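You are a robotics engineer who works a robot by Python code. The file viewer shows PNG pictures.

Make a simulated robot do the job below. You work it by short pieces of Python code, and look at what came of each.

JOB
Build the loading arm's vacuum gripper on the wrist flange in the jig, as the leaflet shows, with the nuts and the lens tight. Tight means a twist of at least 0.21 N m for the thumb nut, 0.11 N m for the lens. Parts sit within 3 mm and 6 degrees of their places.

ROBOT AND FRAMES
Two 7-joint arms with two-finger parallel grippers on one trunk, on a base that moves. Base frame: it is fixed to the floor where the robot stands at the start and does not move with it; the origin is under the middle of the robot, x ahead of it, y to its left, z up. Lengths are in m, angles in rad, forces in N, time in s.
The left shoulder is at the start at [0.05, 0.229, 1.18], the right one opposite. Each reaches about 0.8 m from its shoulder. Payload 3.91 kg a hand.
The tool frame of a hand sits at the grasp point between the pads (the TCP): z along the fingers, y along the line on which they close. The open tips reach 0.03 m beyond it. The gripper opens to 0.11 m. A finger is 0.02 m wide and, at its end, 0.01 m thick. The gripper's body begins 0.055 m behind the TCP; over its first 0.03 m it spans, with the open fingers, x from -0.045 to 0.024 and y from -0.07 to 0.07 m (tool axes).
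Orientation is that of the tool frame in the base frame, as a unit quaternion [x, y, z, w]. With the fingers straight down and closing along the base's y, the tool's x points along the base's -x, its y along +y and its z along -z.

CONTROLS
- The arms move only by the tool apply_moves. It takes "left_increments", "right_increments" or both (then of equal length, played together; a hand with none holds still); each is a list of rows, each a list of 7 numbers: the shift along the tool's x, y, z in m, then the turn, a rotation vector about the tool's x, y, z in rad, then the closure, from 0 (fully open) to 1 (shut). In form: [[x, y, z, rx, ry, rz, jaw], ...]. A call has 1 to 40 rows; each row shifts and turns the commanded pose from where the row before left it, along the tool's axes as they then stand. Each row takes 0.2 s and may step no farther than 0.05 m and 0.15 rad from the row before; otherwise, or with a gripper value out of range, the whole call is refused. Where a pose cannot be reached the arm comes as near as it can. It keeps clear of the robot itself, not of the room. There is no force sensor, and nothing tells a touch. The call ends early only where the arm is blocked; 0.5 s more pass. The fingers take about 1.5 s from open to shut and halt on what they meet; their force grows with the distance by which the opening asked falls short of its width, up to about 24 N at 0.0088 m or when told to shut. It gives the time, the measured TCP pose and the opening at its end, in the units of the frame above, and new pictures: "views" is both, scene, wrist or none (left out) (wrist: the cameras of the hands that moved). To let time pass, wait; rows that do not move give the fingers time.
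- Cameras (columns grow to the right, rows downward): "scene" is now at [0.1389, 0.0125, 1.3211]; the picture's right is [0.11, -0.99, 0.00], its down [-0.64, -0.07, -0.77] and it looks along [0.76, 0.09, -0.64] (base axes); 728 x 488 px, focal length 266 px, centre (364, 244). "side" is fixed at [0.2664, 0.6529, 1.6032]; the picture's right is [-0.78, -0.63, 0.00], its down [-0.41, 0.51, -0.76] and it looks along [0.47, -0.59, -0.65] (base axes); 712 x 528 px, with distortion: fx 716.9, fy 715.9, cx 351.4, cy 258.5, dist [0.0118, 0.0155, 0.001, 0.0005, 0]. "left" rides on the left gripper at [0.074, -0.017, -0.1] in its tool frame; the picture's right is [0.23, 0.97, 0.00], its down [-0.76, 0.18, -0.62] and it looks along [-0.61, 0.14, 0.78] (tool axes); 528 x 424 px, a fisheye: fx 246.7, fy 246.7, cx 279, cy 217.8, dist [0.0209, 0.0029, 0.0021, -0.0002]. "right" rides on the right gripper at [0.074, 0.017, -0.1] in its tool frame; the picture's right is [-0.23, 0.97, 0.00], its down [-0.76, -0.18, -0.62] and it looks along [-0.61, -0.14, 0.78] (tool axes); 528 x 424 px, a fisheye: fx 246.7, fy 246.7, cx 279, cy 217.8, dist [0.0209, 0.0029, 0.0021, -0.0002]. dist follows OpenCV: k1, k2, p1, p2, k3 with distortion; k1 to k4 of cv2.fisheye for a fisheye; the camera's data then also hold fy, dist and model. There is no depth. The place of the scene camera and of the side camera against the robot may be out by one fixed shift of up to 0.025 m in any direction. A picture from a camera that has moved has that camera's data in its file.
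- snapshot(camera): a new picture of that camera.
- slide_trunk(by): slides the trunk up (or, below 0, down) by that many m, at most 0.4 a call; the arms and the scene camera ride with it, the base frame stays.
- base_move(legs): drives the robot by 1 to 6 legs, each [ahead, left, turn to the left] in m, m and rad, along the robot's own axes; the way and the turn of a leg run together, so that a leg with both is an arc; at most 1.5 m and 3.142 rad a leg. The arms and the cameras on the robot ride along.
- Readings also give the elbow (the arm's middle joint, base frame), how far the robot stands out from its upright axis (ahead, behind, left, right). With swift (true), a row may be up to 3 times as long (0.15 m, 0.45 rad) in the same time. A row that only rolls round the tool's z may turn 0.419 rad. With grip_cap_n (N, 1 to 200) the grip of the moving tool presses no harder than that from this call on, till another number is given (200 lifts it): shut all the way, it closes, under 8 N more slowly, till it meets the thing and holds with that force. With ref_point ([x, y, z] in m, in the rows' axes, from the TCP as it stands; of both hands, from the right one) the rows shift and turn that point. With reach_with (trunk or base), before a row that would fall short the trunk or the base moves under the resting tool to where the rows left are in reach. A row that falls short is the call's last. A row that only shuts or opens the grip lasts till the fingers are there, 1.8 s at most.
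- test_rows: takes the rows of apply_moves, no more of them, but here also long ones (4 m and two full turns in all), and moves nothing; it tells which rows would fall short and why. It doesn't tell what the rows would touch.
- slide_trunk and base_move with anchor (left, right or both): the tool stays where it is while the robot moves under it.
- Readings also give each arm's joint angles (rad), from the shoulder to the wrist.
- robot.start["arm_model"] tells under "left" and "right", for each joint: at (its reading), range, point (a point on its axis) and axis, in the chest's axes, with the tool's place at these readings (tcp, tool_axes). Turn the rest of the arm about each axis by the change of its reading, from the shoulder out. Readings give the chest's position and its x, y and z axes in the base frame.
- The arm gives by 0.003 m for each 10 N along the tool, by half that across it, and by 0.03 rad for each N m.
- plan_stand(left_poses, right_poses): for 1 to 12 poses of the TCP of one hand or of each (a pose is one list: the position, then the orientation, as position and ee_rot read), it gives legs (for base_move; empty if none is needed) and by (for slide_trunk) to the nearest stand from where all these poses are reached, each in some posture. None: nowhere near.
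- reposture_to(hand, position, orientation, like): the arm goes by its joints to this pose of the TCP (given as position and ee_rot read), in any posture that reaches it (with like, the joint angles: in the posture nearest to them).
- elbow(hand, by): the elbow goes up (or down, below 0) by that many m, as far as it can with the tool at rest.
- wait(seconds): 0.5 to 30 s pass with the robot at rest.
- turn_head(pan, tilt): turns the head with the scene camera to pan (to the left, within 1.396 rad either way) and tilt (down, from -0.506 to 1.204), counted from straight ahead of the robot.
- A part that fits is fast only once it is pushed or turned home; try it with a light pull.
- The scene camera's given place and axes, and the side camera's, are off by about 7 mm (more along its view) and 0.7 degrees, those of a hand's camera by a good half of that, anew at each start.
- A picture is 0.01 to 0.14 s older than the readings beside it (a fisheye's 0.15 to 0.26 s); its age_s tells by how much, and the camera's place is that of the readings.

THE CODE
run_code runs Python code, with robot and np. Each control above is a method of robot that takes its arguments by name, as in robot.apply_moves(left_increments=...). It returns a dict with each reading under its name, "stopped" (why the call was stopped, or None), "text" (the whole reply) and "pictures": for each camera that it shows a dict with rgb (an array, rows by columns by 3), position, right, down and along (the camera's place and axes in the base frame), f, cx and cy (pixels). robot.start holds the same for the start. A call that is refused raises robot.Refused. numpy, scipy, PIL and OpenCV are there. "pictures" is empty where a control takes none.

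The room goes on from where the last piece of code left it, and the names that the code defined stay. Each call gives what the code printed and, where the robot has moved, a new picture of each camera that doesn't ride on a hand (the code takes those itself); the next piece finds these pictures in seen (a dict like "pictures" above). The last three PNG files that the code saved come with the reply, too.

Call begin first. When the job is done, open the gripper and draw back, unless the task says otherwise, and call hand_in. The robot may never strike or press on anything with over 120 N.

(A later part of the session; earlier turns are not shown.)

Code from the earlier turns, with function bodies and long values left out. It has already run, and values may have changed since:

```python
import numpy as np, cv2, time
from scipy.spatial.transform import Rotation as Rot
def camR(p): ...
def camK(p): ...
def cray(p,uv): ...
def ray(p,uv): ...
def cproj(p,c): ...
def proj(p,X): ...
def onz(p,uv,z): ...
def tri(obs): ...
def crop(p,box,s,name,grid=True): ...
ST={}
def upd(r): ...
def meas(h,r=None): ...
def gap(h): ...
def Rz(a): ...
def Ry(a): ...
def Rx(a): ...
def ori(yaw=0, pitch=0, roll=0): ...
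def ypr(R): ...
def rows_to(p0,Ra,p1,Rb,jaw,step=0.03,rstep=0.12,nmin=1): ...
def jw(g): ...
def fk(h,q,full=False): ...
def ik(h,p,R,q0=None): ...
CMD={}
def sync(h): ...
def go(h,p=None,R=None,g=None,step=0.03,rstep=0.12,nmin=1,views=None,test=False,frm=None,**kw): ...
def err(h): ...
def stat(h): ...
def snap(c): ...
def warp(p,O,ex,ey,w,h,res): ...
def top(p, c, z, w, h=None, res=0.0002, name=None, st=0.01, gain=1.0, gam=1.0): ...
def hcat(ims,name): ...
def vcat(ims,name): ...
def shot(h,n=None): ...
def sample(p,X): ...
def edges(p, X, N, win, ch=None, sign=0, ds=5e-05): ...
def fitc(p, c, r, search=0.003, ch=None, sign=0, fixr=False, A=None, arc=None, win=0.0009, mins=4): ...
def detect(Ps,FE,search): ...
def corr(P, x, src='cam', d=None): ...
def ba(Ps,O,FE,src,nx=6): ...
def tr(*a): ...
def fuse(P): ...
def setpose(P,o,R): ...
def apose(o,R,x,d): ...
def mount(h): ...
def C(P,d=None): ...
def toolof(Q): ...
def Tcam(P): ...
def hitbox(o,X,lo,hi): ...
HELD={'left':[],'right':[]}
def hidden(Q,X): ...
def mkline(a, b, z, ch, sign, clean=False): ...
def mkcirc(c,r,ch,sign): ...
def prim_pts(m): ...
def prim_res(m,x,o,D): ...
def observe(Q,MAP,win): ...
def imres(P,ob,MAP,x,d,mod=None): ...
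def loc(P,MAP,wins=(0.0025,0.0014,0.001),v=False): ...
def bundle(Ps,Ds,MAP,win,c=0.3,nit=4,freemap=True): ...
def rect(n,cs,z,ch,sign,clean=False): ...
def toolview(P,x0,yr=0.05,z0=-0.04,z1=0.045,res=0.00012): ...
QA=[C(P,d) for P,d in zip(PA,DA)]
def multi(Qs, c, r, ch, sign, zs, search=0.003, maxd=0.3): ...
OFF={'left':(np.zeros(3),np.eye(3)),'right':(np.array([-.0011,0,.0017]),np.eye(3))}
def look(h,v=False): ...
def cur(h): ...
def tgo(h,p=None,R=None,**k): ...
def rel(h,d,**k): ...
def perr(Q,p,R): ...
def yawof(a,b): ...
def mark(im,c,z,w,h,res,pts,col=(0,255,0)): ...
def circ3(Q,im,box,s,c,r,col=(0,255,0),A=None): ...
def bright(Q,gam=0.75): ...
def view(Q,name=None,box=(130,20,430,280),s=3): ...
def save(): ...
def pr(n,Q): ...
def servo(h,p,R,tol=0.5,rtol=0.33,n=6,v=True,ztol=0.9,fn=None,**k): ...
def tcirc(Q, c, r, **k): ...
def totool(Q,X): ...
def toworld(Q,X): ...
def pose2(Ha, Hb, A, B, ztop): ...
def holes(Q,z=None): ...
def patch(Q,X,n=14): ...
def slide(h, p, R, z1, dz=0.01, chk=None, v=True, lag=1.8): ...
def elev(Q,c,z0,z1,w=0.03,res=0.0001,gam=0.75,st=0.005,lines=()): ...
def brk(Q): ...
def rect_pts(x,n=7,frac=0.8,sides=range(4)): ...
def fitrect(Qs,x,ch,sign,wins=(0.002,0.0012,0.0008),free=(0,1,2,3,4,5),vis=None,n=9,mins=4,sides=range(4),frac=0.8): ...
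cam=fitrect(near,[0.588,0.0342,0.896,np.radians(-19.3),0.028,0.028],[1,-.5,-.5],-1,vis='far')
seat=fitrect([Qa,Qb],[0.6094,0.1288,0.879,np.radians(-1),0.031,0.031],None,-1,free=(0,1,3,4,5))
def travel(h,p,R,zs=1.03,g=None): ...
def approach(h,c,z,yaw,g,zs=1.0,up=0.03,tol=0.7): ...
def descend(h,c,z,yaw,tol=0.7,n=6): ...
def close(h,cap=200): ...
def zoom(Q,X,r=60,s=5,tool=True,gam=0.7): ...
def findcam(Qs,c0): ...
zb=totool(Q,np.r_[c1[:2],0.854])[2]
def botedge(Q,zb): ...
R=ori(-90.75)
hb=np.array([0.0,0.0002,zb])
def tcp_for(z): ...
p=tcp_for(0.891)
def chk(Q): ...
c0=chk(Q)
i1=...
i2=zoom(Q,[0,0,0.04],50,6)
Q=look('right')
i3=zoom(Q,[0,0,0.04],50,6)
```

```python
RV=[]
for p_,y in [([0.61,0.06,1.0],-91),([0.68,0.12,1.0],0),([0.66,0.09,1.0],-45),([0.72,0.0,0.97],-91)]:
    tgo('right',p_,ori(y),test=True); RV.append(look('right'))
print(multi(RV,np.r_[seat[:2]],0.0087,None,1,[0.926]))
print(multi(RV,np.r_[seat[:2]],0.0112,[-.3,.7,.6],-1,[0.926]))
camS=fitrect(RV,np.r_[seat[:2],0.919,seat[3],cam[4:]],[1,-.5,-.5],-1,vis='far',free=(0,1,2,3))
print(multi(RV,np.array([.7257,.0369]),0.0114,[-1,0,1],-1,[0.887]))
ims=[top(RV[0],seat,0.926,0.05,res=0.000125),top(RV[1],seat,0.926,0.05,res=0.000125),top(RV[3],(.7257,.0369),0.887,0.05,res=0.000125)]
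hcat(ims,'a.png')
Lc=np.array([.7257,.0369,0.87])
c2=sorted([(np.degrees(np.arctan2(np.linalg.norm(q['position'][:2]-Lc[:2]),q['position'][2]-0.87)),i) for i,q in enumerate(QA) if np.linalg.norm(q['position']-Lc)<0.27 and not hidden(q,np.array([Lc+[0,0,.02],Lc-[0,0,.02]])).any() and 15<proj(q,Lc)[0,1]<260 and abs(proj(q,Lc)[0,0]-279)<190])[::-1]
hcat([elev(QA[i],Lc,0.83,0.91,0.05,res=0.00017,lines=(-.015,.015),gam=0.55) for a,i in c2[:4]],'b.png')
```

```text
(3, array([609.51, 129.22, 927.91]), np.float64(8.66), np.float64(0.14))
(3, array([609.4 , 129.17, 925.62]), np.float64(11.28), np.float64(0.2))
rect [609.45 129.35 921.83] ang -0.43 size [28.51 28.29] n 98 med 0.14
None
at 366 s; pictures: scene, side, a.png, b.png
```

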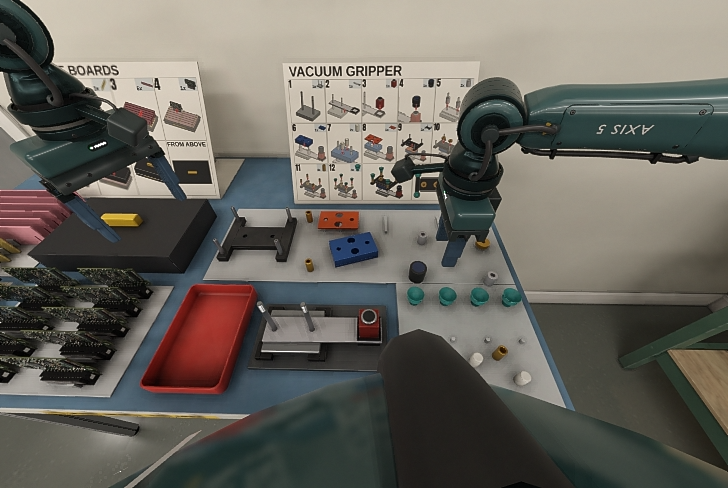

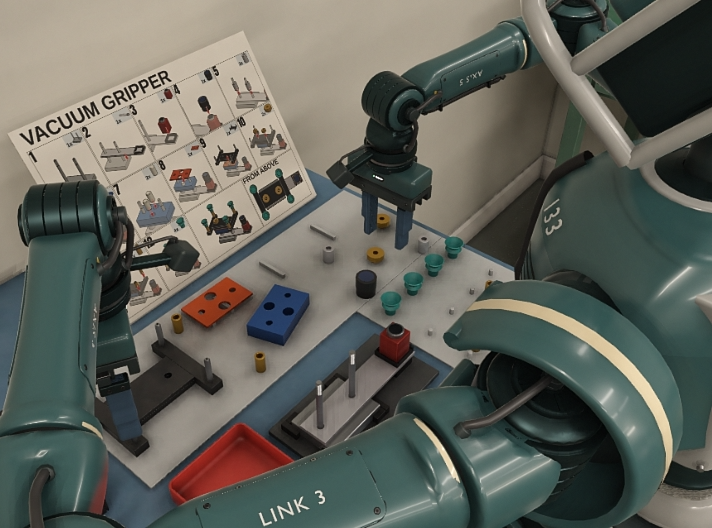

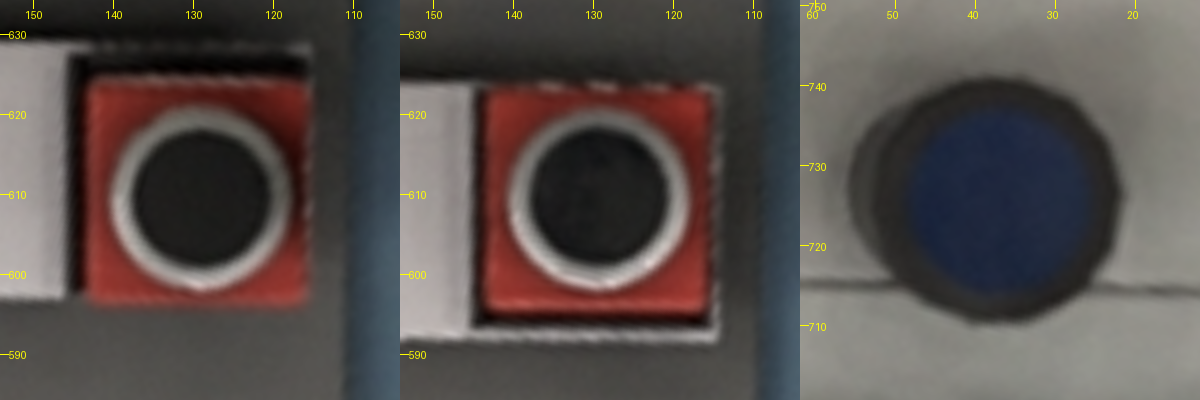

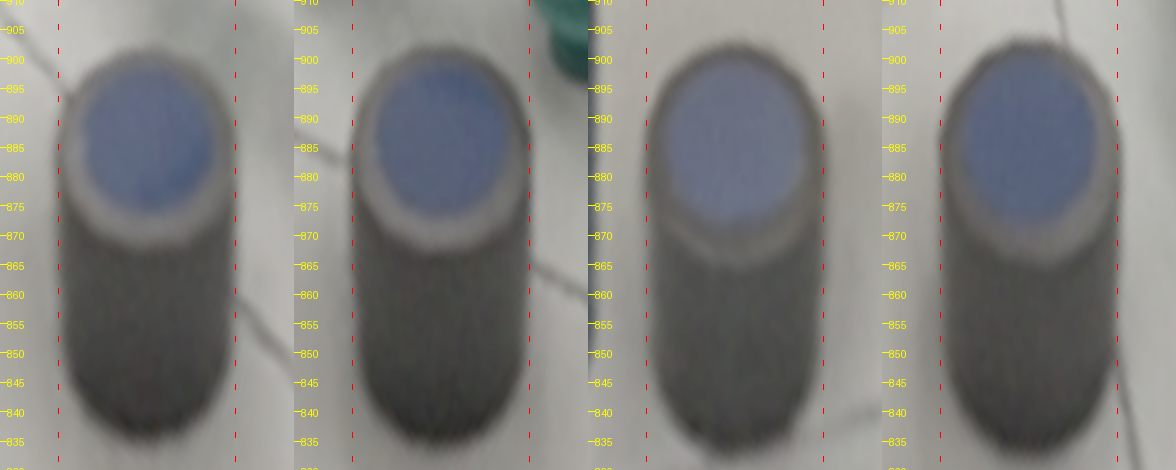

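```python
lib14 = r'''
def findc(Q,c,F,search=0.003):
    # F: list of (z, r, channel weights, sign); the mean centre of the circles that fit well
    o=[]
    for z,r,ch,sg in F:
        f=fitc(Q,np.r_[c[:2],z],r,search=search,ch=ch,sign=sg)
        if f['inl']>=0.45 and abs(f['r']-r)<0.0007: o.append(f)
    print('   fits',[(np.round(f['c'][:2]*1000,2),round(f['r']*1000,2),float(f['inl'])) for f in o])
    if not o: return None
    w=np.array([f['inl']**4 for f in o]); return (np.array([f['c'][:2] for f in o])*w[:,None]).sum(0)/w.sum()
def pickcyl(h,c,F,ztcp,yaw,gopen,dia,cap=200,zs=1.0,up=0.035,lift=0.05):
    global IM
    Q=approach(h,c,ztcp,yaw,gopen,zs=zs,up=up); IM=[zoom(Q,[0,0,0.02],50,3.5)]
    c2=findc(Q,c,F); assert c2 is not None and np.linalg.norm(c2-np.array(c[:2]))<0.0025,'part not where expected'
    Q=descend(h,c2,ztcp,yaw); IM.append(zoom(Q,[0,0,0.02],50,3.5))
    c3=findc(Q,c2,F,0.002); assert c3 is not None and np.linalg.norm(c3-c2)<0.002,'part moved'
    Q=close(h,cap); IM.append(zoom(Q,[0,0,0.02],50,3.5)); assert abs(gap(h)-dia)<0.003,'gap'
    zt=Q['T'][0][2]; FT=[(totool(Q,np.r_[c3,z])[2],r,ch,sg) for z,r,ch,sg in F]
    a=findc(Tcam(Q),[0,0],FT,0.002); zb=zt-0.854
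    rel(h,[0,0,0.012],step=0.004); rel(h,[0,0,lift-0.012],step=0.015); Q=look(h); IM.append(zoom(Q,[0,0,0.02],50,3.5))
    b=findc(Tcam(Q),[0,0],FT,0.002); hcat(IM,'a.png')
    r=dia/2+0.002; HELD[h]=[([-r,-r,FT[0][0]-0.003],[r,r,zb+0.002])]
    return dict(c=b if b is not None else a,c0=a,FT=FT,zb=zb,h=h)
'''
open('lib14.py','w').write(lib14); exec(lib14)
FL=[(0.8869,0.0114,[-1,0,1],-1)]
G=pickcyl('right',[.7257,.0369],FL,0.894,0,0.045,0.030,zs=0.97); print(G)
```

```text
fits [(array([725.49,  36.9 ]), np.float64(11.45), 0.94)]
at grasp [ 0.25 -0.64 -0.35] [ 0.02 -0.05 -0.23]
   fits [(array([725.41,  36.69]), np.float64(11.52), 0.9)]
gap 0.0305 T [0.7258 0.0362 0.8934] [-0.25  0.03 -0.05]
   fits [(array([0.34, 0.19]), np.float64(11.48), 0.69)]
   fits [(array([0.36, 0.14]), np.float64(11.49), 0.75)]
{'c': array([0.0004, 0.0001]), 'c0': array([0.0003, 0.0002]), 'FT': [(np.float64(0.006496039342923216), 0.0114, [-1, 0, 1], -1)], 'zb': np.float64(0.039396602414624504), 'h': 'right'}
at 378 s; pictures: scene, side, a.png
```

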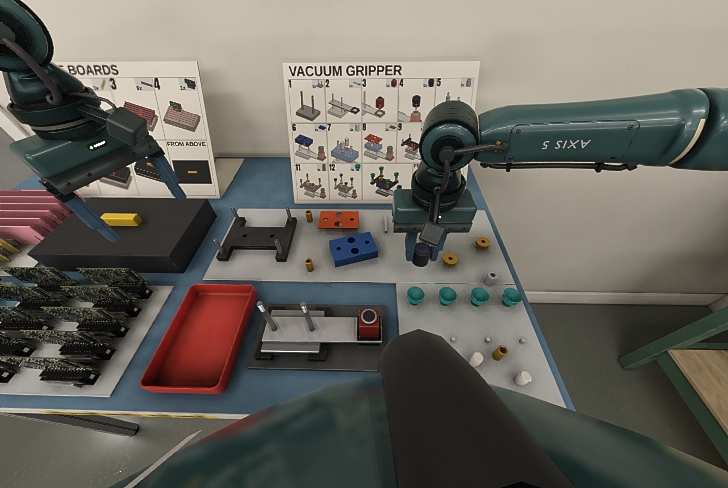

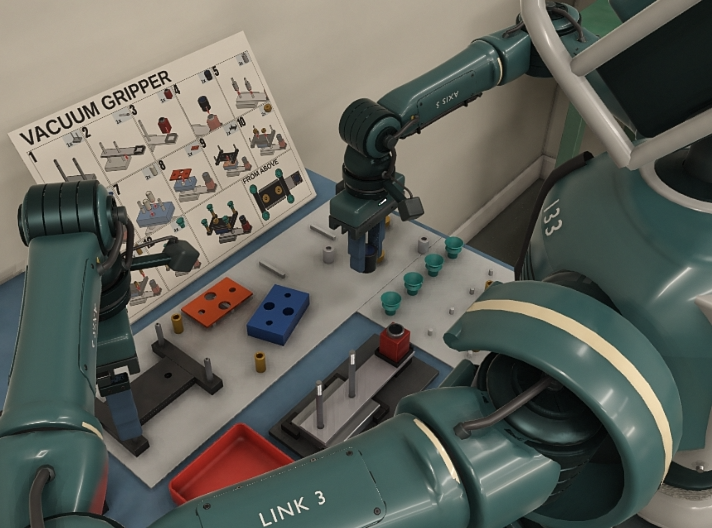

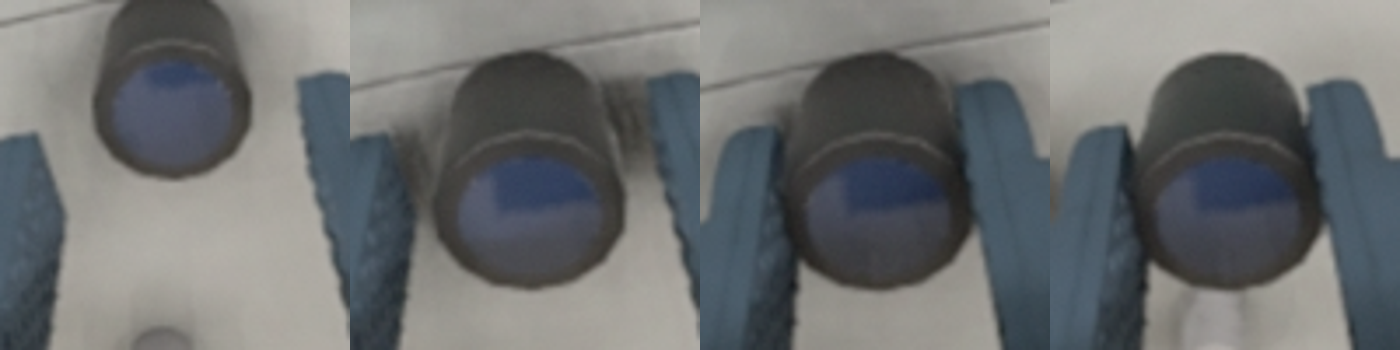

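```python
RC=np.array([0.60945,0.12925])
def tcpc(G,c,zbot,R): return np.r_[c[:2],zbot]-R@np.r_[G['c'],G['zb']]
def slip(Q,G):
    z,r,ch,sg=G['FT'][0]; f=fitc(Tcam(Q),np.r_[G['c'],z],r,search=0.002,ch=ch,sign=sg); return np.round((f['c'][:2]-G['c'])*1000,2) if f['inl']>0.35 else np.zeros(2)-0.01
R=ori(50)
travel('right',tcpc(G,RC,0.945,R),R,0.99)
Q=servo('right',tcpc(G,RC,0.945,R),R,tol=1.0); i1=zoom(Q,[0,0,0.04],70,4); print(ST['r']['text'])
p=tcpc(G,RC,0.929,R)
Q=servo('right',p,R,tol=0.4,n=10); i2=zoom(Q,[0,0,0.04],70,4)
Q,ok=slide('right',p,R,tcpc(G,RC,0.921,R)[2],dz=0.0015,chk=lambda Q:slip(Q,G),lag=1.6)
print('bottom',Q['T'][0][2]-G['zb'],OFF['right'][0])
hcat([i1,i2,zoom(Q,[0,0,0.04],70,4)],None).resize((1500,500)).save('a.png')
```

```text
servo 0 [ 1.33  1.64 -0.14] [-0.06  0.17  0.12]
  servo 1 [-0.18 -1.05 -0.1 ] [-0.06  0.22  0.15]
  servo 2 [-0.18 -0.93 -0.16] [-0.06  0.2   0.16]
time_s: 383.9
left_position: [0.7193, 0.4509, 1.0497]
left_ee_rot: [-0.501, 0.866, 0.002, 0.002]
left_finger_gap: 0.0902
left_joint angles: [1.709, 1.196, -1.545, 1.909, -1.475, 1.702, -1.379]
left_elbow: [0.4811, 0.6289, 1.198]
right_position: [0.6092, 0.1277, 0.9839]
right_ee_rot: [-0.424, 0.906, 0.001, -0.002]
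right_finger_gap: 0.0305
right_joint angles: [1.635, 0.255, -1.648, 2.059, -1.541, 1.489, -2.211]
right_elbow: [0.6574, -0.1662, 1.1984]
trunk travel left (down, up): [-0.401, 0.102]
robot x, y, heading: [0.3011, 0.1219, 0.005]
stands out: [0.478, 0.295, 0.573, 0.344]
chest position: [0.3049, 0.119, 1.1806]
chest axes: [[1.0, 0.0049, 0.0], [-0.0049, 1.0, 0.0], [0.0, 0.0, 1.0]]
head pan, tilt: [0.0, 0.852]
  servo 0 [-0.3  -0.28 -0.86] [-0.09  0.21  0.19]
  servo 1 [-0.23 -0.3  -0.83] [-0.1   0.21  0.16]
  z 966.2 [-0.17 -0.43  0.17] [-0.04  0.2   0.14] [-0.    0.03]
  z 965.2 [-0.35 -0.37  0.66] [-0.06  0.19  0.15] [-0.1   0.09]
  z 964.0 [-0.24 -0.39  0.94] [-0.06  0.2   0.17] [-0.   -0.03]
  z 962.4 [0.56 0.25 0.81] [-0.03  0.15  0.18] [-0.07  0.06]
  z 961.0 [0.68 0.08 0.63] [0.04 0.16 0.17] [-0.01 -0.01]
bottom 0.9216256786782064 [ 0.0012 -0.0002  0.0001]
at 391 s; pictures: scene, side, a.png
```

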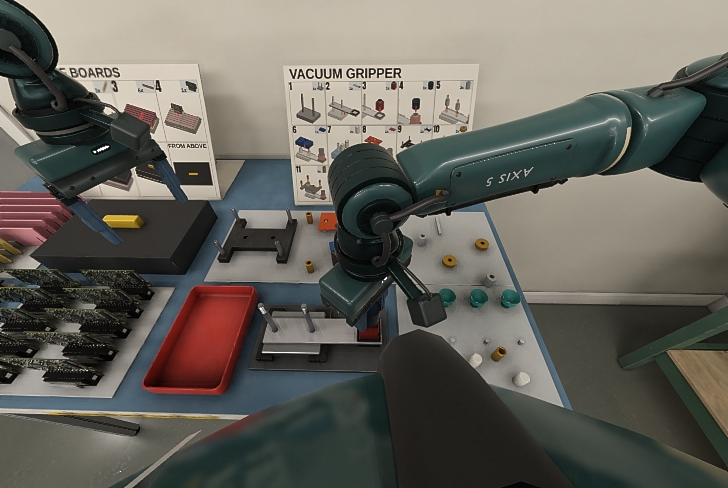

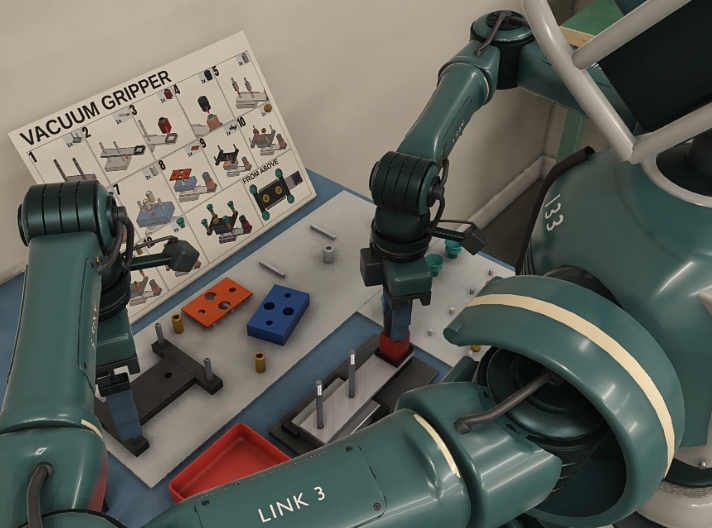

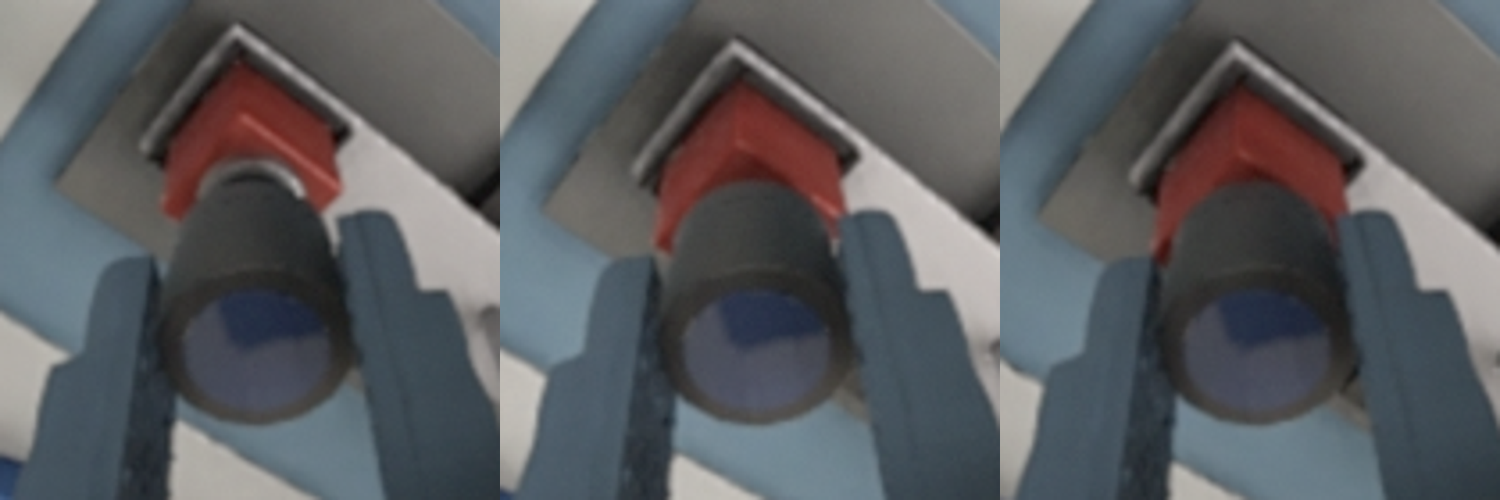

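```python
def rep(n,Q,G,c,h='right'):
    b=toworld(Q,np.r_[G['c'],G['zb']]); a=Rot.from_matrix(OFF[h][1]).as_rotvec(degrees=True)
    print(n,'xy',np.round((b[:2]-c[:2])*1000,2),'bot %.2f'%(b[2]*1000),'off',np.round(OFF[h][0]*1000,2),'rot',np.round(a,2),'slip',slip(Q,G),'gap',gap(h))
for i in range(4):
    rel('right',[-0.0004 if i==0 else 0,0,-0.001]); Q=look('right'); rep(i,Q,G,RC)
    if OFF['right'][0][2]>0.0017: break
```

```text
0 xy [-0.22  0.26] bot 921.35 off [ 0.64 -0.03  0.83] rot [ 0.09 -0.27  0.19] slip [-0.09  0.04] gap 0.0305
1 xy [-0.26  0.26] bot 921.35 off [ 0.61 -0.03  1.83] rot [ 0.09 -0.26  0.2 ] slip [0.05 0.08] gap 0.0305
at 393 s; pictures: scene, side
```

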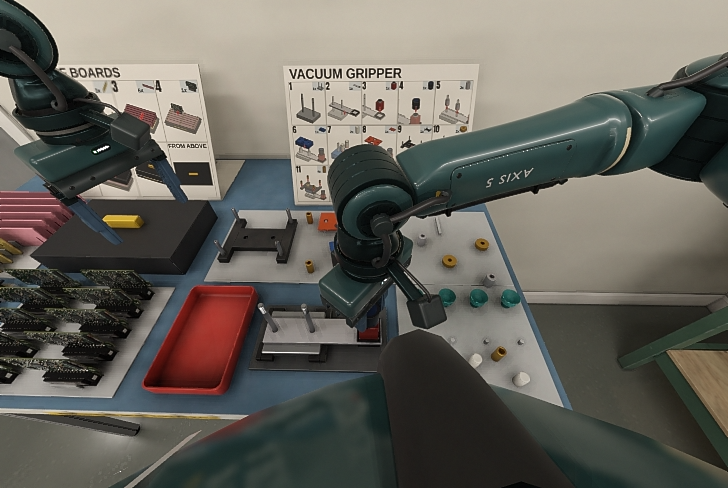

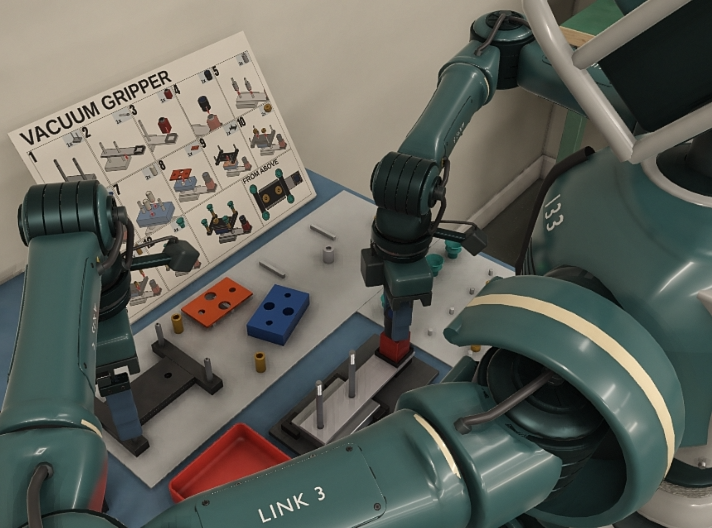

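```python
def turn(h,deg,dz=0,dxy=(0,0),rstep=0.15): 
    return go(h,CMD[h][0]+[dxy[0],dxy[1],dz],Rz(np.radians(deg))@CMD[h][1],rstep=rstep)
tot=0
for i in range(8):
    turn('right',-20); tot-=20; Q=look('right'); rep(tot,Q,G,RC)
    if Rot.from_matrix(OFF['right'][1]).as_rotvec(degrees=True)[2]>0.7: break
zoom(Q,[0,0,0.04],70,4).save('a.png')
```

```text
-20 xy [-0.74 -0.11] bot 921.49 off [ 0.16 -0.55  1.97] rot [ 0.06 -0.3   0.01] slip [0.06 0.09] gap 0.0305
-40 xy [-1.2   0.51] bot 921.22 off [-0.29  0.04  1.7 ] rot [-0.15 -0.29  0.25] slip [-0.09  0.01] gap 0.0305
-60 xy [-1.17  0.38] bot 921.12 off [-0.17 -0.3   1.6 ] rot [-0.07 -0.08  0.1 ] slip [ 0.13 -0.07] gap 0.0305
-80 xy [-0.49  0.12] bot 921.23 off [ 0.52 -0.76  1.7 ] rot [0.01 0.09 0.29] slip [-0.04  0.02] gap 0.0305
-100 xy [-0.69  0.2 ] bot 921.01 off [ 0.03 -0.71  1.48] rot [-0.09 -0.11  0.01] slip [0.02 0.02] gap 0.0305
-120 xy [-0.77  0.22] bot 921.05 off [-0.12 -0.65  1.52] rot [-0.19  0.03  0.11] slip [0.05 0.06] gap 0.0305
-140 xy [-1.    0.47] bot 920.90 off [-0.48 -0.46  1.38] rot [-0.07  0.09  0.03] slip [0.05 0.13] gap 0.0305
-160 xy [-0.93  0.45] bot 921.00 off [-0.5  -0.32  1.48] rot [-0.18  0.19  0.04] slip [ 0.13 -0.02] gap 0.0305
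at 404 s; pictures: scene, side, a.png
```

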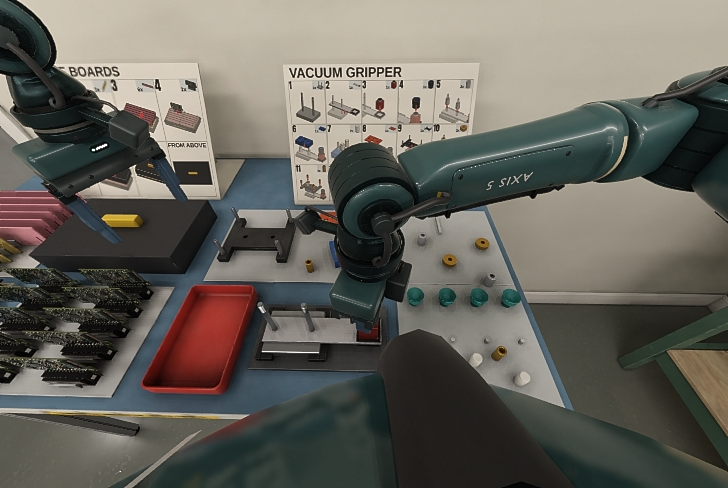

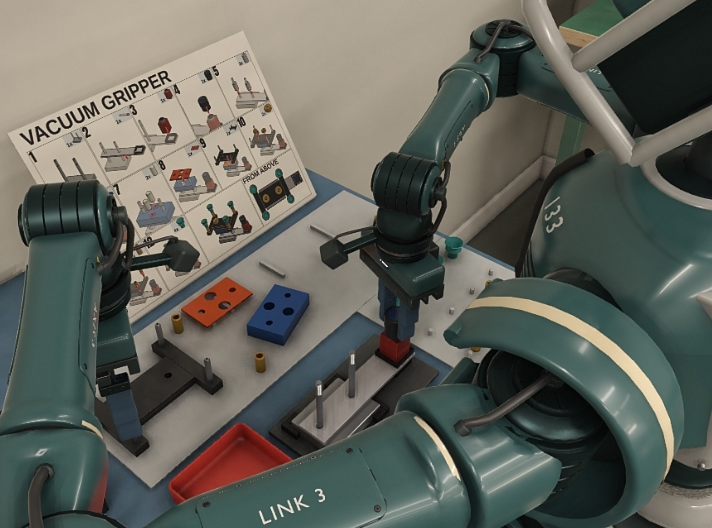

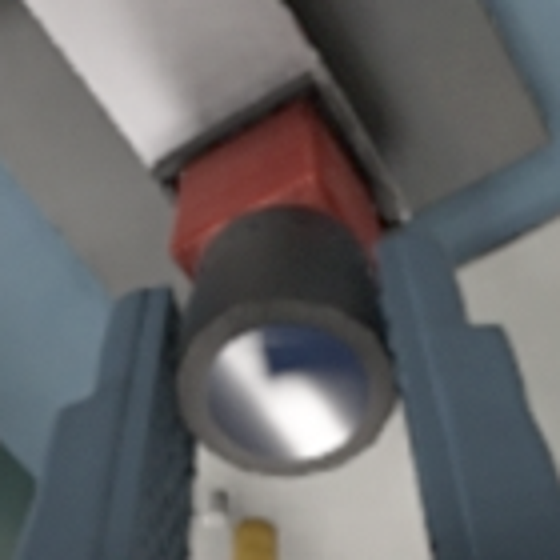

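```python
def zrot(h): return Rot.from_matrix(OFF[h][1]).as_rotvec(degrees=True)[2]
for i in range(6):
    print(robot.test_rows(right_increments=rows_to(*CMD['right'],CMD['right'][0],Rz(np.radians(-20))@CMD['right'][1],1.0))['text']) if i>3 else None
    turn('right',-20,dxy=(0.0005 if i==0 else 0,0)); tot-=20; Q=look('right'); rep(tot,Q,G,RC)
    if zrot('right')>0.7: break
print(ST['r']['right_joint angles'])
```

```text
-180 xy [-0.71  0.7 ] bot 921.05 off [-0.92 -0.05  1.53] rot [-0.02  0.16 -0.03] slip [0.09 0.01] gap 0.0305
-200 xy [0.8  0.46] bot 921.17 off [ 0.36 -0.22  1.64] rot [ 0.12 -0.09 -0.1 ] slip [-0.01 -0.08] gap 0.0305
-220 xy [-0.35  0.19] bot 920.94 off [-0.86 -0.3   1.41] rot [ 0.09 -0.18 -0.09] slip [ 0.05 -0.01] gap 0.0305
-240 xy [-1.41  0.49] bot 921.03 off [-1.95  0.24  1.51] rot [-0.   -0.32 -0.05] slip [ 0.07 -0.07] gap 0.0305
every row is in reach
-260 xy [-0.84  0.49] bot 920.96 off [-1.26  0.44  1.43] rot [-0.1  -0.29  0.02] slip [0.03 0.13] gap 0.0305
every row is in reach
-280 xy [-1.01  0.39] bot 920.77 off [-1.29  0.37  1.24] rot [-0.   -0.31 -0.01] slip [0.11 0.05] gap 0.0305
[1.492, 0.251, -1.6, 2.058, -1.665, 1.567, 2.686]
at 413 s; pictures: scene, side
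```

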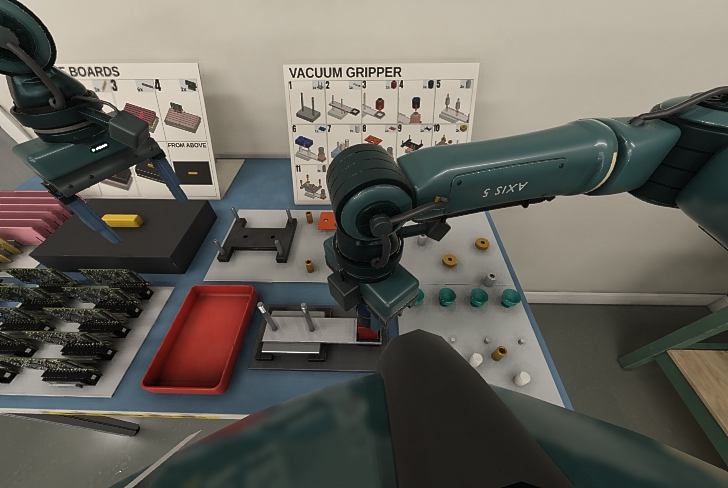

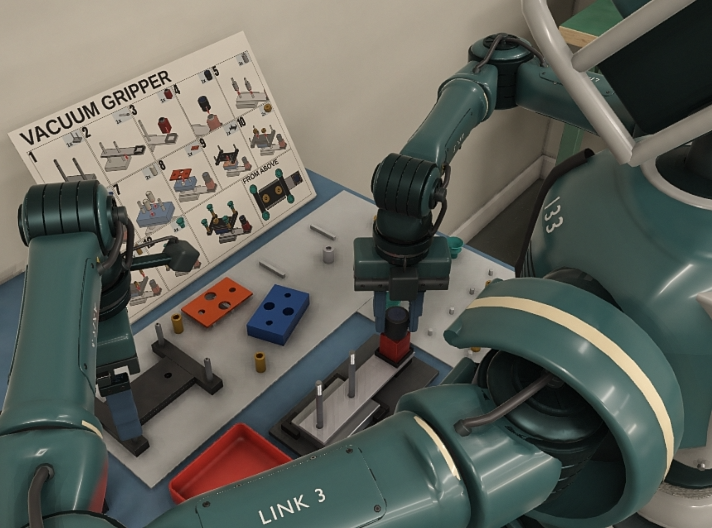

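```python
lib15 = r'''
def turn(h,deg,dz=0,dxy=(0,0),rstep=0.15):
    n=int(np.ceil(abs(deg)/150))
    for i in range(n): r=go(h,CMD[h][0]+np.array([dxy[0],dxy[1],dz])/n,Rz(np.radians(deg/n))@CMD[h][1],rstep=rstep)
    return r
def zrot(h): return Rot.from_matrix(OFF[h][1]).as_rotvec(degrees=True)[2]
'''
open('lib15.py','w').write(lib15); exec(lib15)
def regrip(h,c,ztop,F,ztcp,yaw,back,gopen,cap=200):
    rel(h,[0,0,0.001]); go(h,g=gopen); Q=look(h); a=findc(Q,c,[(ztop,)+F])
    turn(h,back,rstep=0.25); R=ori(yaw)
    Q=look(h); b=findc(Q,c,[(ztop,)+F])
    cc=np.mean([x for x in (a,b) if x is not None],0) if (a is not None or b is not None) else np.array(c[:2])
    Q=servo(h,np.r_[cc,ztcp],R,tol=0.4,v=False,n=8); print('regrip',*[np.round(x,2) for x in perr(Q,np.r_[cc,ztcp],R)],'free off',np.round(OFF[h][0]*1000,2),round(zrot(h),2))
    Q=close(h,cap); zt=totool(Q,np.r_[cc,ztop])[2]
    FT=[(zt,)+F]; a=findc(Tcam(Q),[0,0],FT,0.002)
    return dict(c=a if a is not None else totool(Q,np.r_[cc,ztop])[:2],FT=FT,h=h,zt=zt),cc
ztop=0.9208+0.0329
G,cc=regrip('right',RC,ztop,(0.0114,[-1,0,1],-1),0.960,50,280,0.044); G['zb']=G['zt']+0.0329
rel('right',[0,0,-0.001]); Q=look('right'); rep(0,Q,G,RC)
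for i in range(14):
    turn('right',-20,dz=-0.00004); tot-=20; Q=look('right'); rep(tot,Q,G,RC)
    if zrot('right')>0.55: break
```

```text
fits [(array([608.36, 129.56]), np.float64(11.44), 0.6)]
   fits [(array([609.05, 129.58]), np.float64(11.48), 0.98)]
regrip [ 0.71  0.53 -0.13] [-0.   -0.15 -0.16] free off [ 0.32  1.18 -0.27] -0.18
gap 0.0306 T [0.6093 0.129  0.9613] [49.85  0.12 -0.08]
   fits [(array([-0.45,  0.16]), np.float64(11.48), 0.96)]
0 xy [-0.03  0.55] bot 920.68 off [0.15 0.53 2.03] rot [ 0.05 -0.32 -0.25] slip [ 0.03 -0.02] gap 0.0306
-300 xy [0.15 0.21] bot 921.06 off [0.21 0.07 2.45] rot [ 0.22 -0.32  0.16] slip [0.03 0.11] gap 0.0306
-320 xy [0.28 0.19] bot 920.76 off [0.36 0.25 2.19] rot [ 0.   -0.16 -0.04] slip [0.06 0.17] gap 0.0306
-340 xy [0.11 0.08] bot 920.67 off [0.02 0.18 2.14] rot [ 0.04 -0.27  0.03] slip [ 0.04 -0.01] gap 0.0306
-360 xy [-0.01 -0.1 ] bot 920.64 off [-0.09  0.06  2.16] rot [ 0.09 -0.18 -0.08] slip [-0.03  0.08] gap 0.0306
-380 xy [-0.18 -0.09] bot 920.53 off [-0.31  0.3   2.09] rot [-0.08 -0.23  0.08] slip [0.  0.1] gap 0.0306
-400 xy [-0.39 -0.17] bot 920.45 off [-0.49  0.31  2.04] rot [-0.05 -0.21  0.03] slip [0.1 0. ] gap 0.0306
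-420 xy [-0.65  0.07] bot 920.37 off [-0.67  0.71  2.  ] rot [-0.14 -0.17 -0.06] slip [0.07 0.11] gap 0.0306
-440 xy [-0.71 -0.  ] bot 920.56 off [-0.55  0.52  2.23] rot [ 0.13 -0.06 -0.28] slip [ 0.06 -0.02] gap 0.0306
-460 xy [-0.67  0.09] bot 920.57 off [-0.32  0.63  2.29] rot [ 0.15  0.07 -0.34] slip [ 0.14 -0.04] gap 0.0306
-480 xy [-0.86  0.03] bot 920.62 off [-0.43  0.56  2.37] rot [ 0.16  0.02 -0.47] slip [0.02 0.02] gap 0.0306
-500 xy [-0.86  0.17] bot 920.32 off [-0.31  0.7   2.11] rot [ 0.1   0.04 -0.34] slip [0.04 0.05] gap 0.0306
-520 xy [-1.16  0.  ] bot 920.53 off [-0.69  0.31  2.37] rot [ 0.31 -0.19 -0.22] slip [0.08 0.1 ] gap 0.0306
-540 xy [-1.2   0.07] bot 920.47 off [-0.72  0.37  2.34] rot [ 0.2  -0.26 -0.34] slip [0.06 0.16] gap 0.0306
-560 xy [-1.71  0.66] bot 920.40 off [-1.27  0.98  2.32] rot [ 0.   -0.33 -0.16] slip [ 0.1  -0.02] gap 0.0306
at 449 s; pictures: scene, side
```

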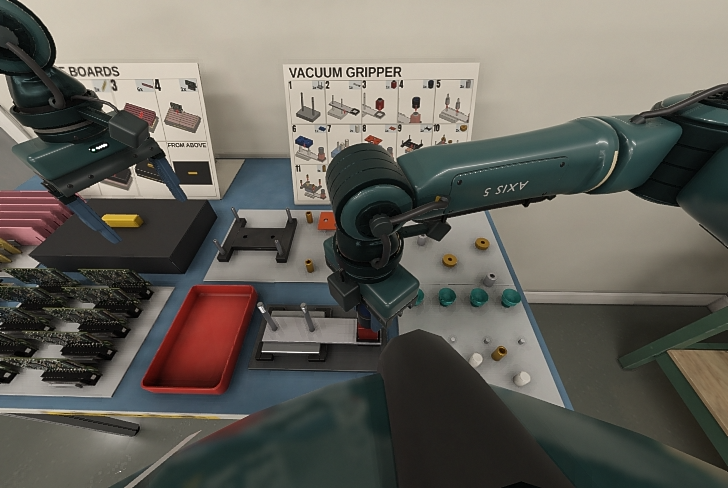

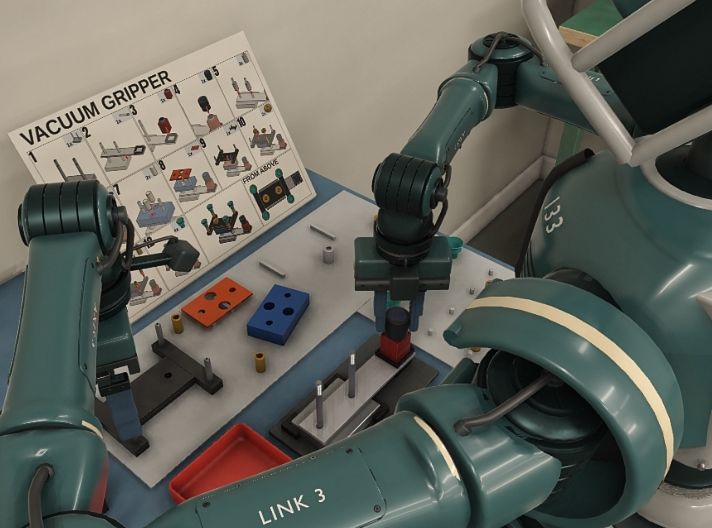

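```python
def redpos(Q):
    # the camera body's lower part in the side picture and in the hand picture
    return zoom(Q,[0,0,0.045],45,5)
sd0=snap('side'); i1=redpos(Q)
rel('right',[0.0006,-0.0003,0.0025]); Q=look('right'); rep('neutral',Q,G,RC); 
rel('right',[0,0,0.0025]); Q=look('right'); rep('pull',Q,G,RC); i2=redpos(Q); sd1=snap('side')
rel('right',[0,0,-0.003]); Q=look('right'); rep('back',Q,G,RC); i3=redpos(Q)
hcat([i1,i2,i3],'a.png')
hcat([crop(bright(x),(365,295,425,375),9,None) for x in (sd0,sd1)],'b.png')
```

```text
neutral xy [-0.86  0.49] bot 922.07 off [-1.02  1.04  1.49] rot [ 0.12 -0.33 -0.09] slip [0.12 0.08] gap 0.0306
pull xy [-0.82  0.4 ] bot 924.38 off [-0.98  0.88  1.29] rot [ 0.2  -0.33 -0.12] slip [-0.15 -0.2 ] gap 0.0306
back xy [-0.65  0.43] bot 920.76 off [-0.79  0.93  0.68] rot [ 0.18 -0.3  -0.12] slip [0.18 0.07] gap 0.0306
at 452 s; pictures: scene, side, a.png, b.png
```

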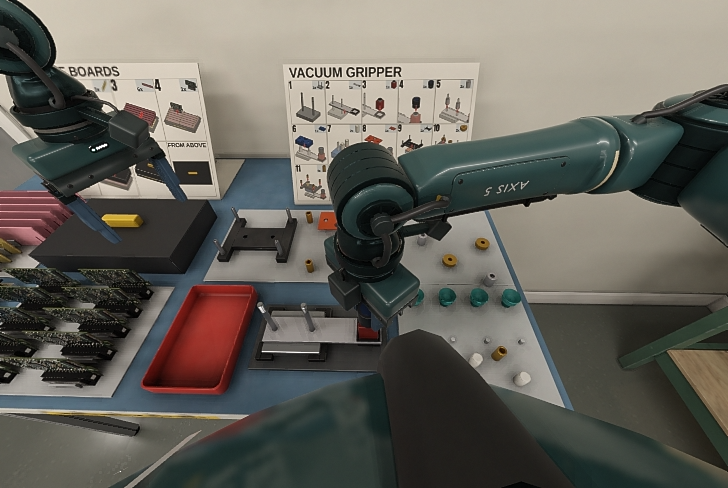

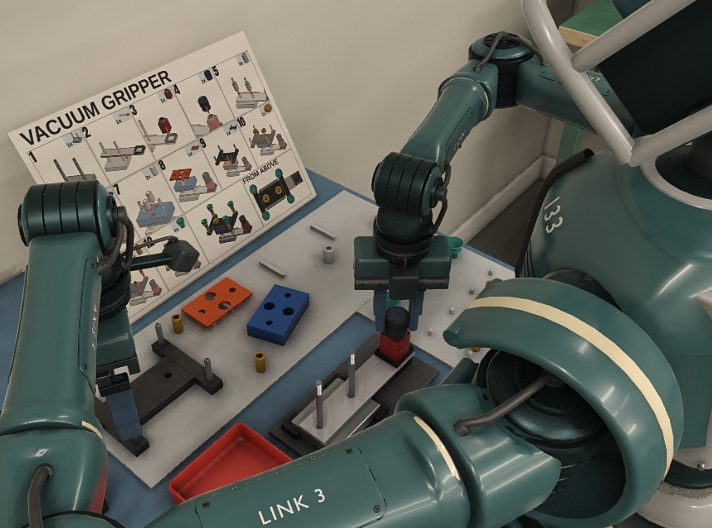

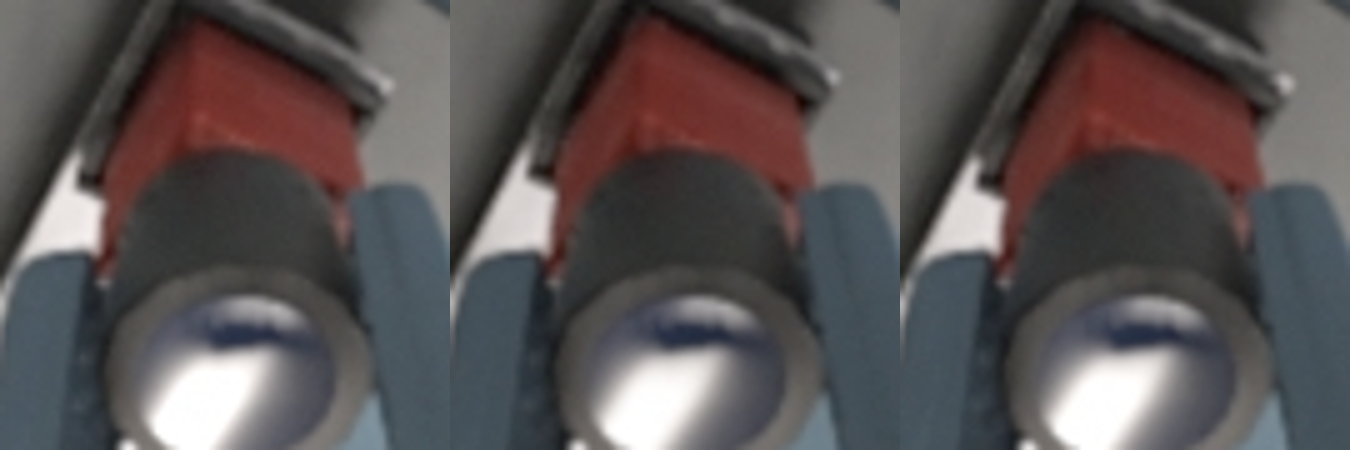

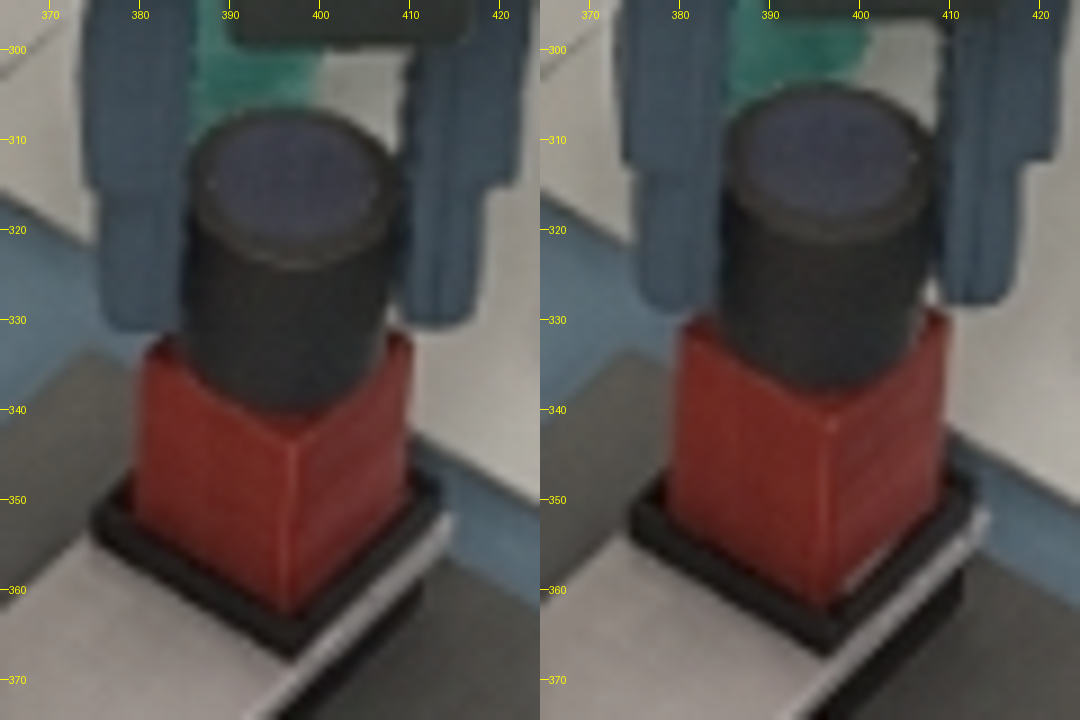

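```python
rel('right',[0,0,-0.002]); Q=look('right'); rep('down',Q,G,RC)
def stroke(h,G,c,n,step=20,lim=0.55,dz=-0.00004,push=None):
    global tot
    z0=None
    for i in range(n):
        turn(h,-step,dz=dz); tot-=step; Q=look(h); rep(tot,Q,G,c,h)
        if zrot(h)>lim: return True
    return False
ztop=0.9204+0.0329
G,cc=regrip('right',RC,ztop,(0.0114,[-1,0,1],-1),0.9595,50,280,0.044,cap=12); G['zb']=G['zt']+0.0329
rel('right',[0,0,-0.001]); Q=look('right'); rep(0,Q,G,RC)
stroke('right',G,RC,14)
crop(bright(snap('side')),(365,295,425,375),9,'b.png')
```

```text
down xy [-0.93  0.43] bot 920.40 off [-1.24  0.91  2.32] rot [ 0.21 -0.54 -0.14] slip [0.13 0.01] gap 0.0306
   fits [(array([609.01, 129.41]), np.float64(11.48), 0.62)]
   fits [(array([609.38, 129.66]), np.float64(11.45), 0.98)]
regrip [-0.11  0.1  -0.28] [0.07 0.21 0.26] free off [ 0.29 -0.24  0.01] -0.02
gap 0.031 T [0.609  0.1296 0.9599] [50.21 -0.09  0.18]
   fits [(array([0.02, 0.38]), np.float64(11.44), 0.85)]
0 xy [-0.87  0.58] bot 920.22 off [ 0.25 -0.34  1.48] rot [ 0.24 -0.05 -0.07] slip [ 0.08 -0.02] gap 0.031
-580 xy [-1.31  1.16] bot 920.61 off [-0.45  0.32  1.92] rot [-0.12 -0.31 -0.32] slip [0.02 0.02] gap 0.031
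-600 xy [-0.93  1.18] bot 920.30 off [-0.18  0.12  1.65] rot [ 0.02 -0.28 -0.33] slip [0.24 0.25] gap 0.031
-620 xy [-0.81  0.88] bot 920.14 off [-0.23 -0.45  1.52] rot [ 0.3  -0.3  -0.11] slip [ 0.15 -0.08] gap 0.031
-640 xy [-0.33  0.74] bot 920.18 off [ 0.07 -0.56  1.6 ] rot [ 0.23 -0.3  -0.01] slip [0.12 0.02] gap 0.031
-660 xy [-0.3   0.66] bot 919.90 off [ 0.09 -0.52  1.37] rot [ 0.11 -0.07 -0.3 ] slip [0.04 0.02] gap 0.031
-680 xy [-0.36  0.52] bot 919.89 off [-0.19 -0.53  1.39] rot [ 0.08 -0.17 -0.27] slip [ 0.03 -0.11] gap 0.031
-700 xy [-0.18  0.57] bot 919.92 off [-0.12 -0.26  1.47] rot [-0.03 -0.18 -0.38] slip [ 0.05 -0.03] gap 0.031
-720 xy [-0.11  1.09] bot 920.15 off [-0.08  0.42  1.73] rot [-0.01 -0.16 -0.17] slip [ 0.34 -0.15] gap 0.031
-740 xy [-1.68  1.01] bot 920.35 off [-1.5   0.32  1.97] rot [ 0.28  0.05 -0.56] slip [ 0.19 -0.15] gap 0.0309
-760 xy [-1.24  0.68] bot 920.32 off [-0.99  0.25  1.98] rot [ 0.14  0.03 -0.56] slip [ 0.2  -0.26] gap 0.0309
-780 xy [-1.53  0.44] bot 920.05 off [-1.24  0.16  1.75] rot [ 0.11 -0.1  -0.29] slip [ 0.15 -0.05] gap 0.0309
-800 xy [-1.53  0.39] bot 920.21 off [-1.11  0.29  1.96] rot [-0.05 -0.14 -0.38] slip [ 0.13 -0.24] gap 0.031
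-820 xy [-2.67  0.29] bot 919.96 off [-2.11  0.15  1.75] rot [ 0.03 -0.2  -0.27] slip [ 0.22 -0.1 ] gap 0.0309
-840 xy [-1.14  0.39] bot 919.97 off [-0.35  0.37  1.79] rot [-0.21 -0.12 -0.52] slip [ 0.11 -0.05] gap 0.031
at 486 s; pictures: scene, side, b.png
```

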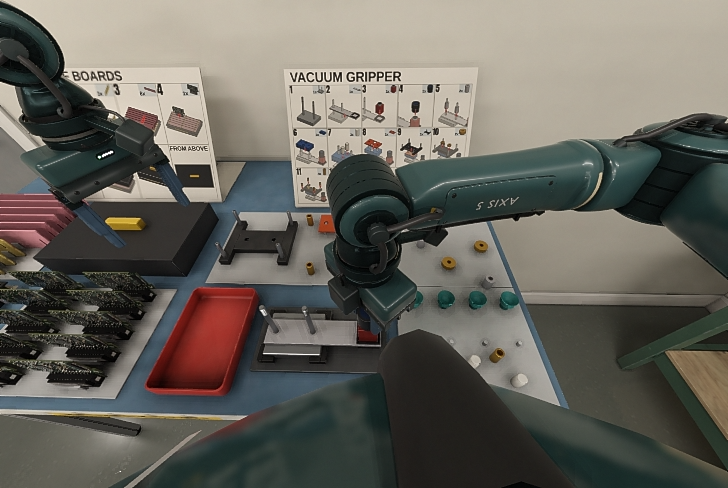

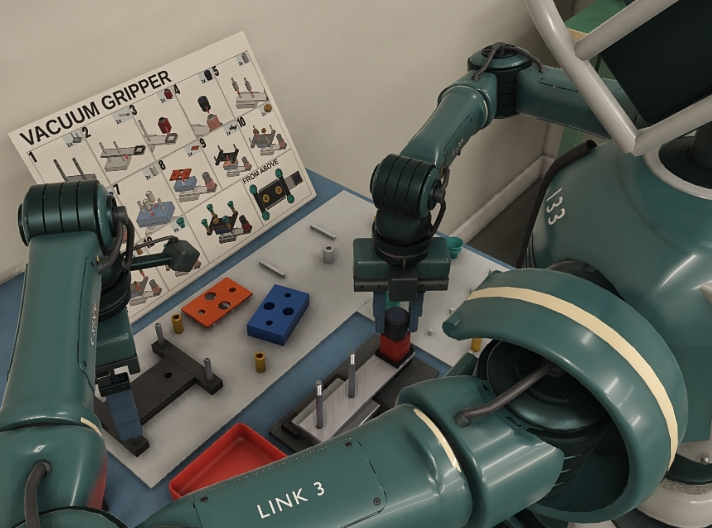

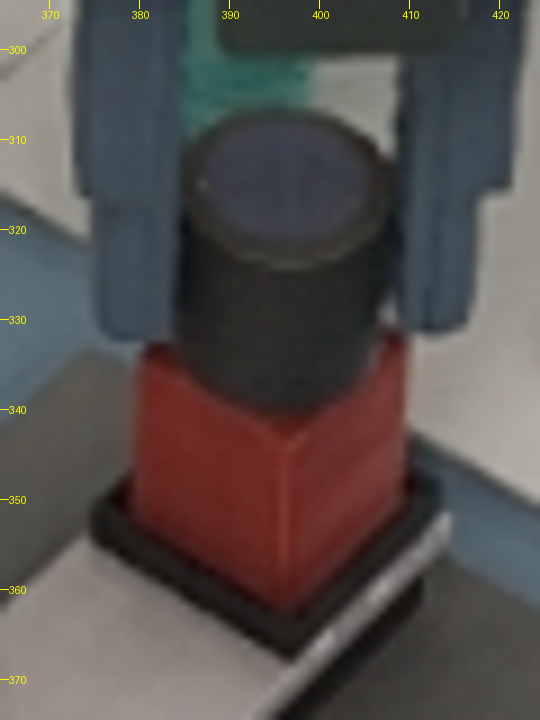

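```python
def facets(Q,c,z,r,arc=None,ch=None,sg=1,ns=(12,16,18,20,24)):
    th=np.radians(np.arange(0,360,2.5) if arc is None else np.arange(arc[0],arc[1],2.0)); N=np.c_[np.cos(th),np.sin(th),0*th]
    off,s_=edges(Q,np.r_[c[:2],z]+r*N,N,0.0009,ch,sg); ok=s_>4; out={}
    for n in ns:
        M=np.c_[np.ones(len(th)),np.cos(th),np.sin(th),np.cos(2*th),np.sin(2*th),np.cos(n*th),np.sin(n*th)]
        x=np.linalg.lstsq(M[ok],off[ok],rcond=None)[0]; out[n]=(round(np.hypot(x[5],x[6])*1000,3),round(np.degrees(np.arctan2(x[6],x[5]))/n,1))
    return out
print(facets(RV[3],(.7255,.0368),0.886,0.0153))
def ring4(h,c,ztop,F,yaws,ztcp):
    o=[]
    for y in yaws:
        d=((y-ypr(CMD[h][1])[0])+180)%360-180
        if abs(d)>3: turn(h,d,rstep=0.25)
        Q=look(h); f=fitc(Q,np.r_[c[:2],ztop],F[0],search=0.002,ch=F[1],sign=F[2])
        if f['inl']>0.45: o.append((Q,f['uv']))
    X,e=tri(o); print('top',np.round(X*1000,2),len(o),np.abs(e).max()); return X
rel('right',[0,0,0.001]); go('right',g=0.044,grip_cap_n=200)
LT=ring4('right',RC,0.953,(0.0114,[-1,0,1],-1),(130,-160,-90,-20,50),0.96)
```

```text
{12: (np.float64(0.029), np.float64(10.4)), 16: (np.float64(0.015), np.float64(5.1)), 18: (np.float64(0.018), np.float64(5.1)), 20: (np.float64(0.016), np.float64(5.5)), 24: (np.float64(0.017), np.float64(3.4))}
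top [608.37 129.67 952.54] 5 0.5
at 495 s; pictures: scene, side
```

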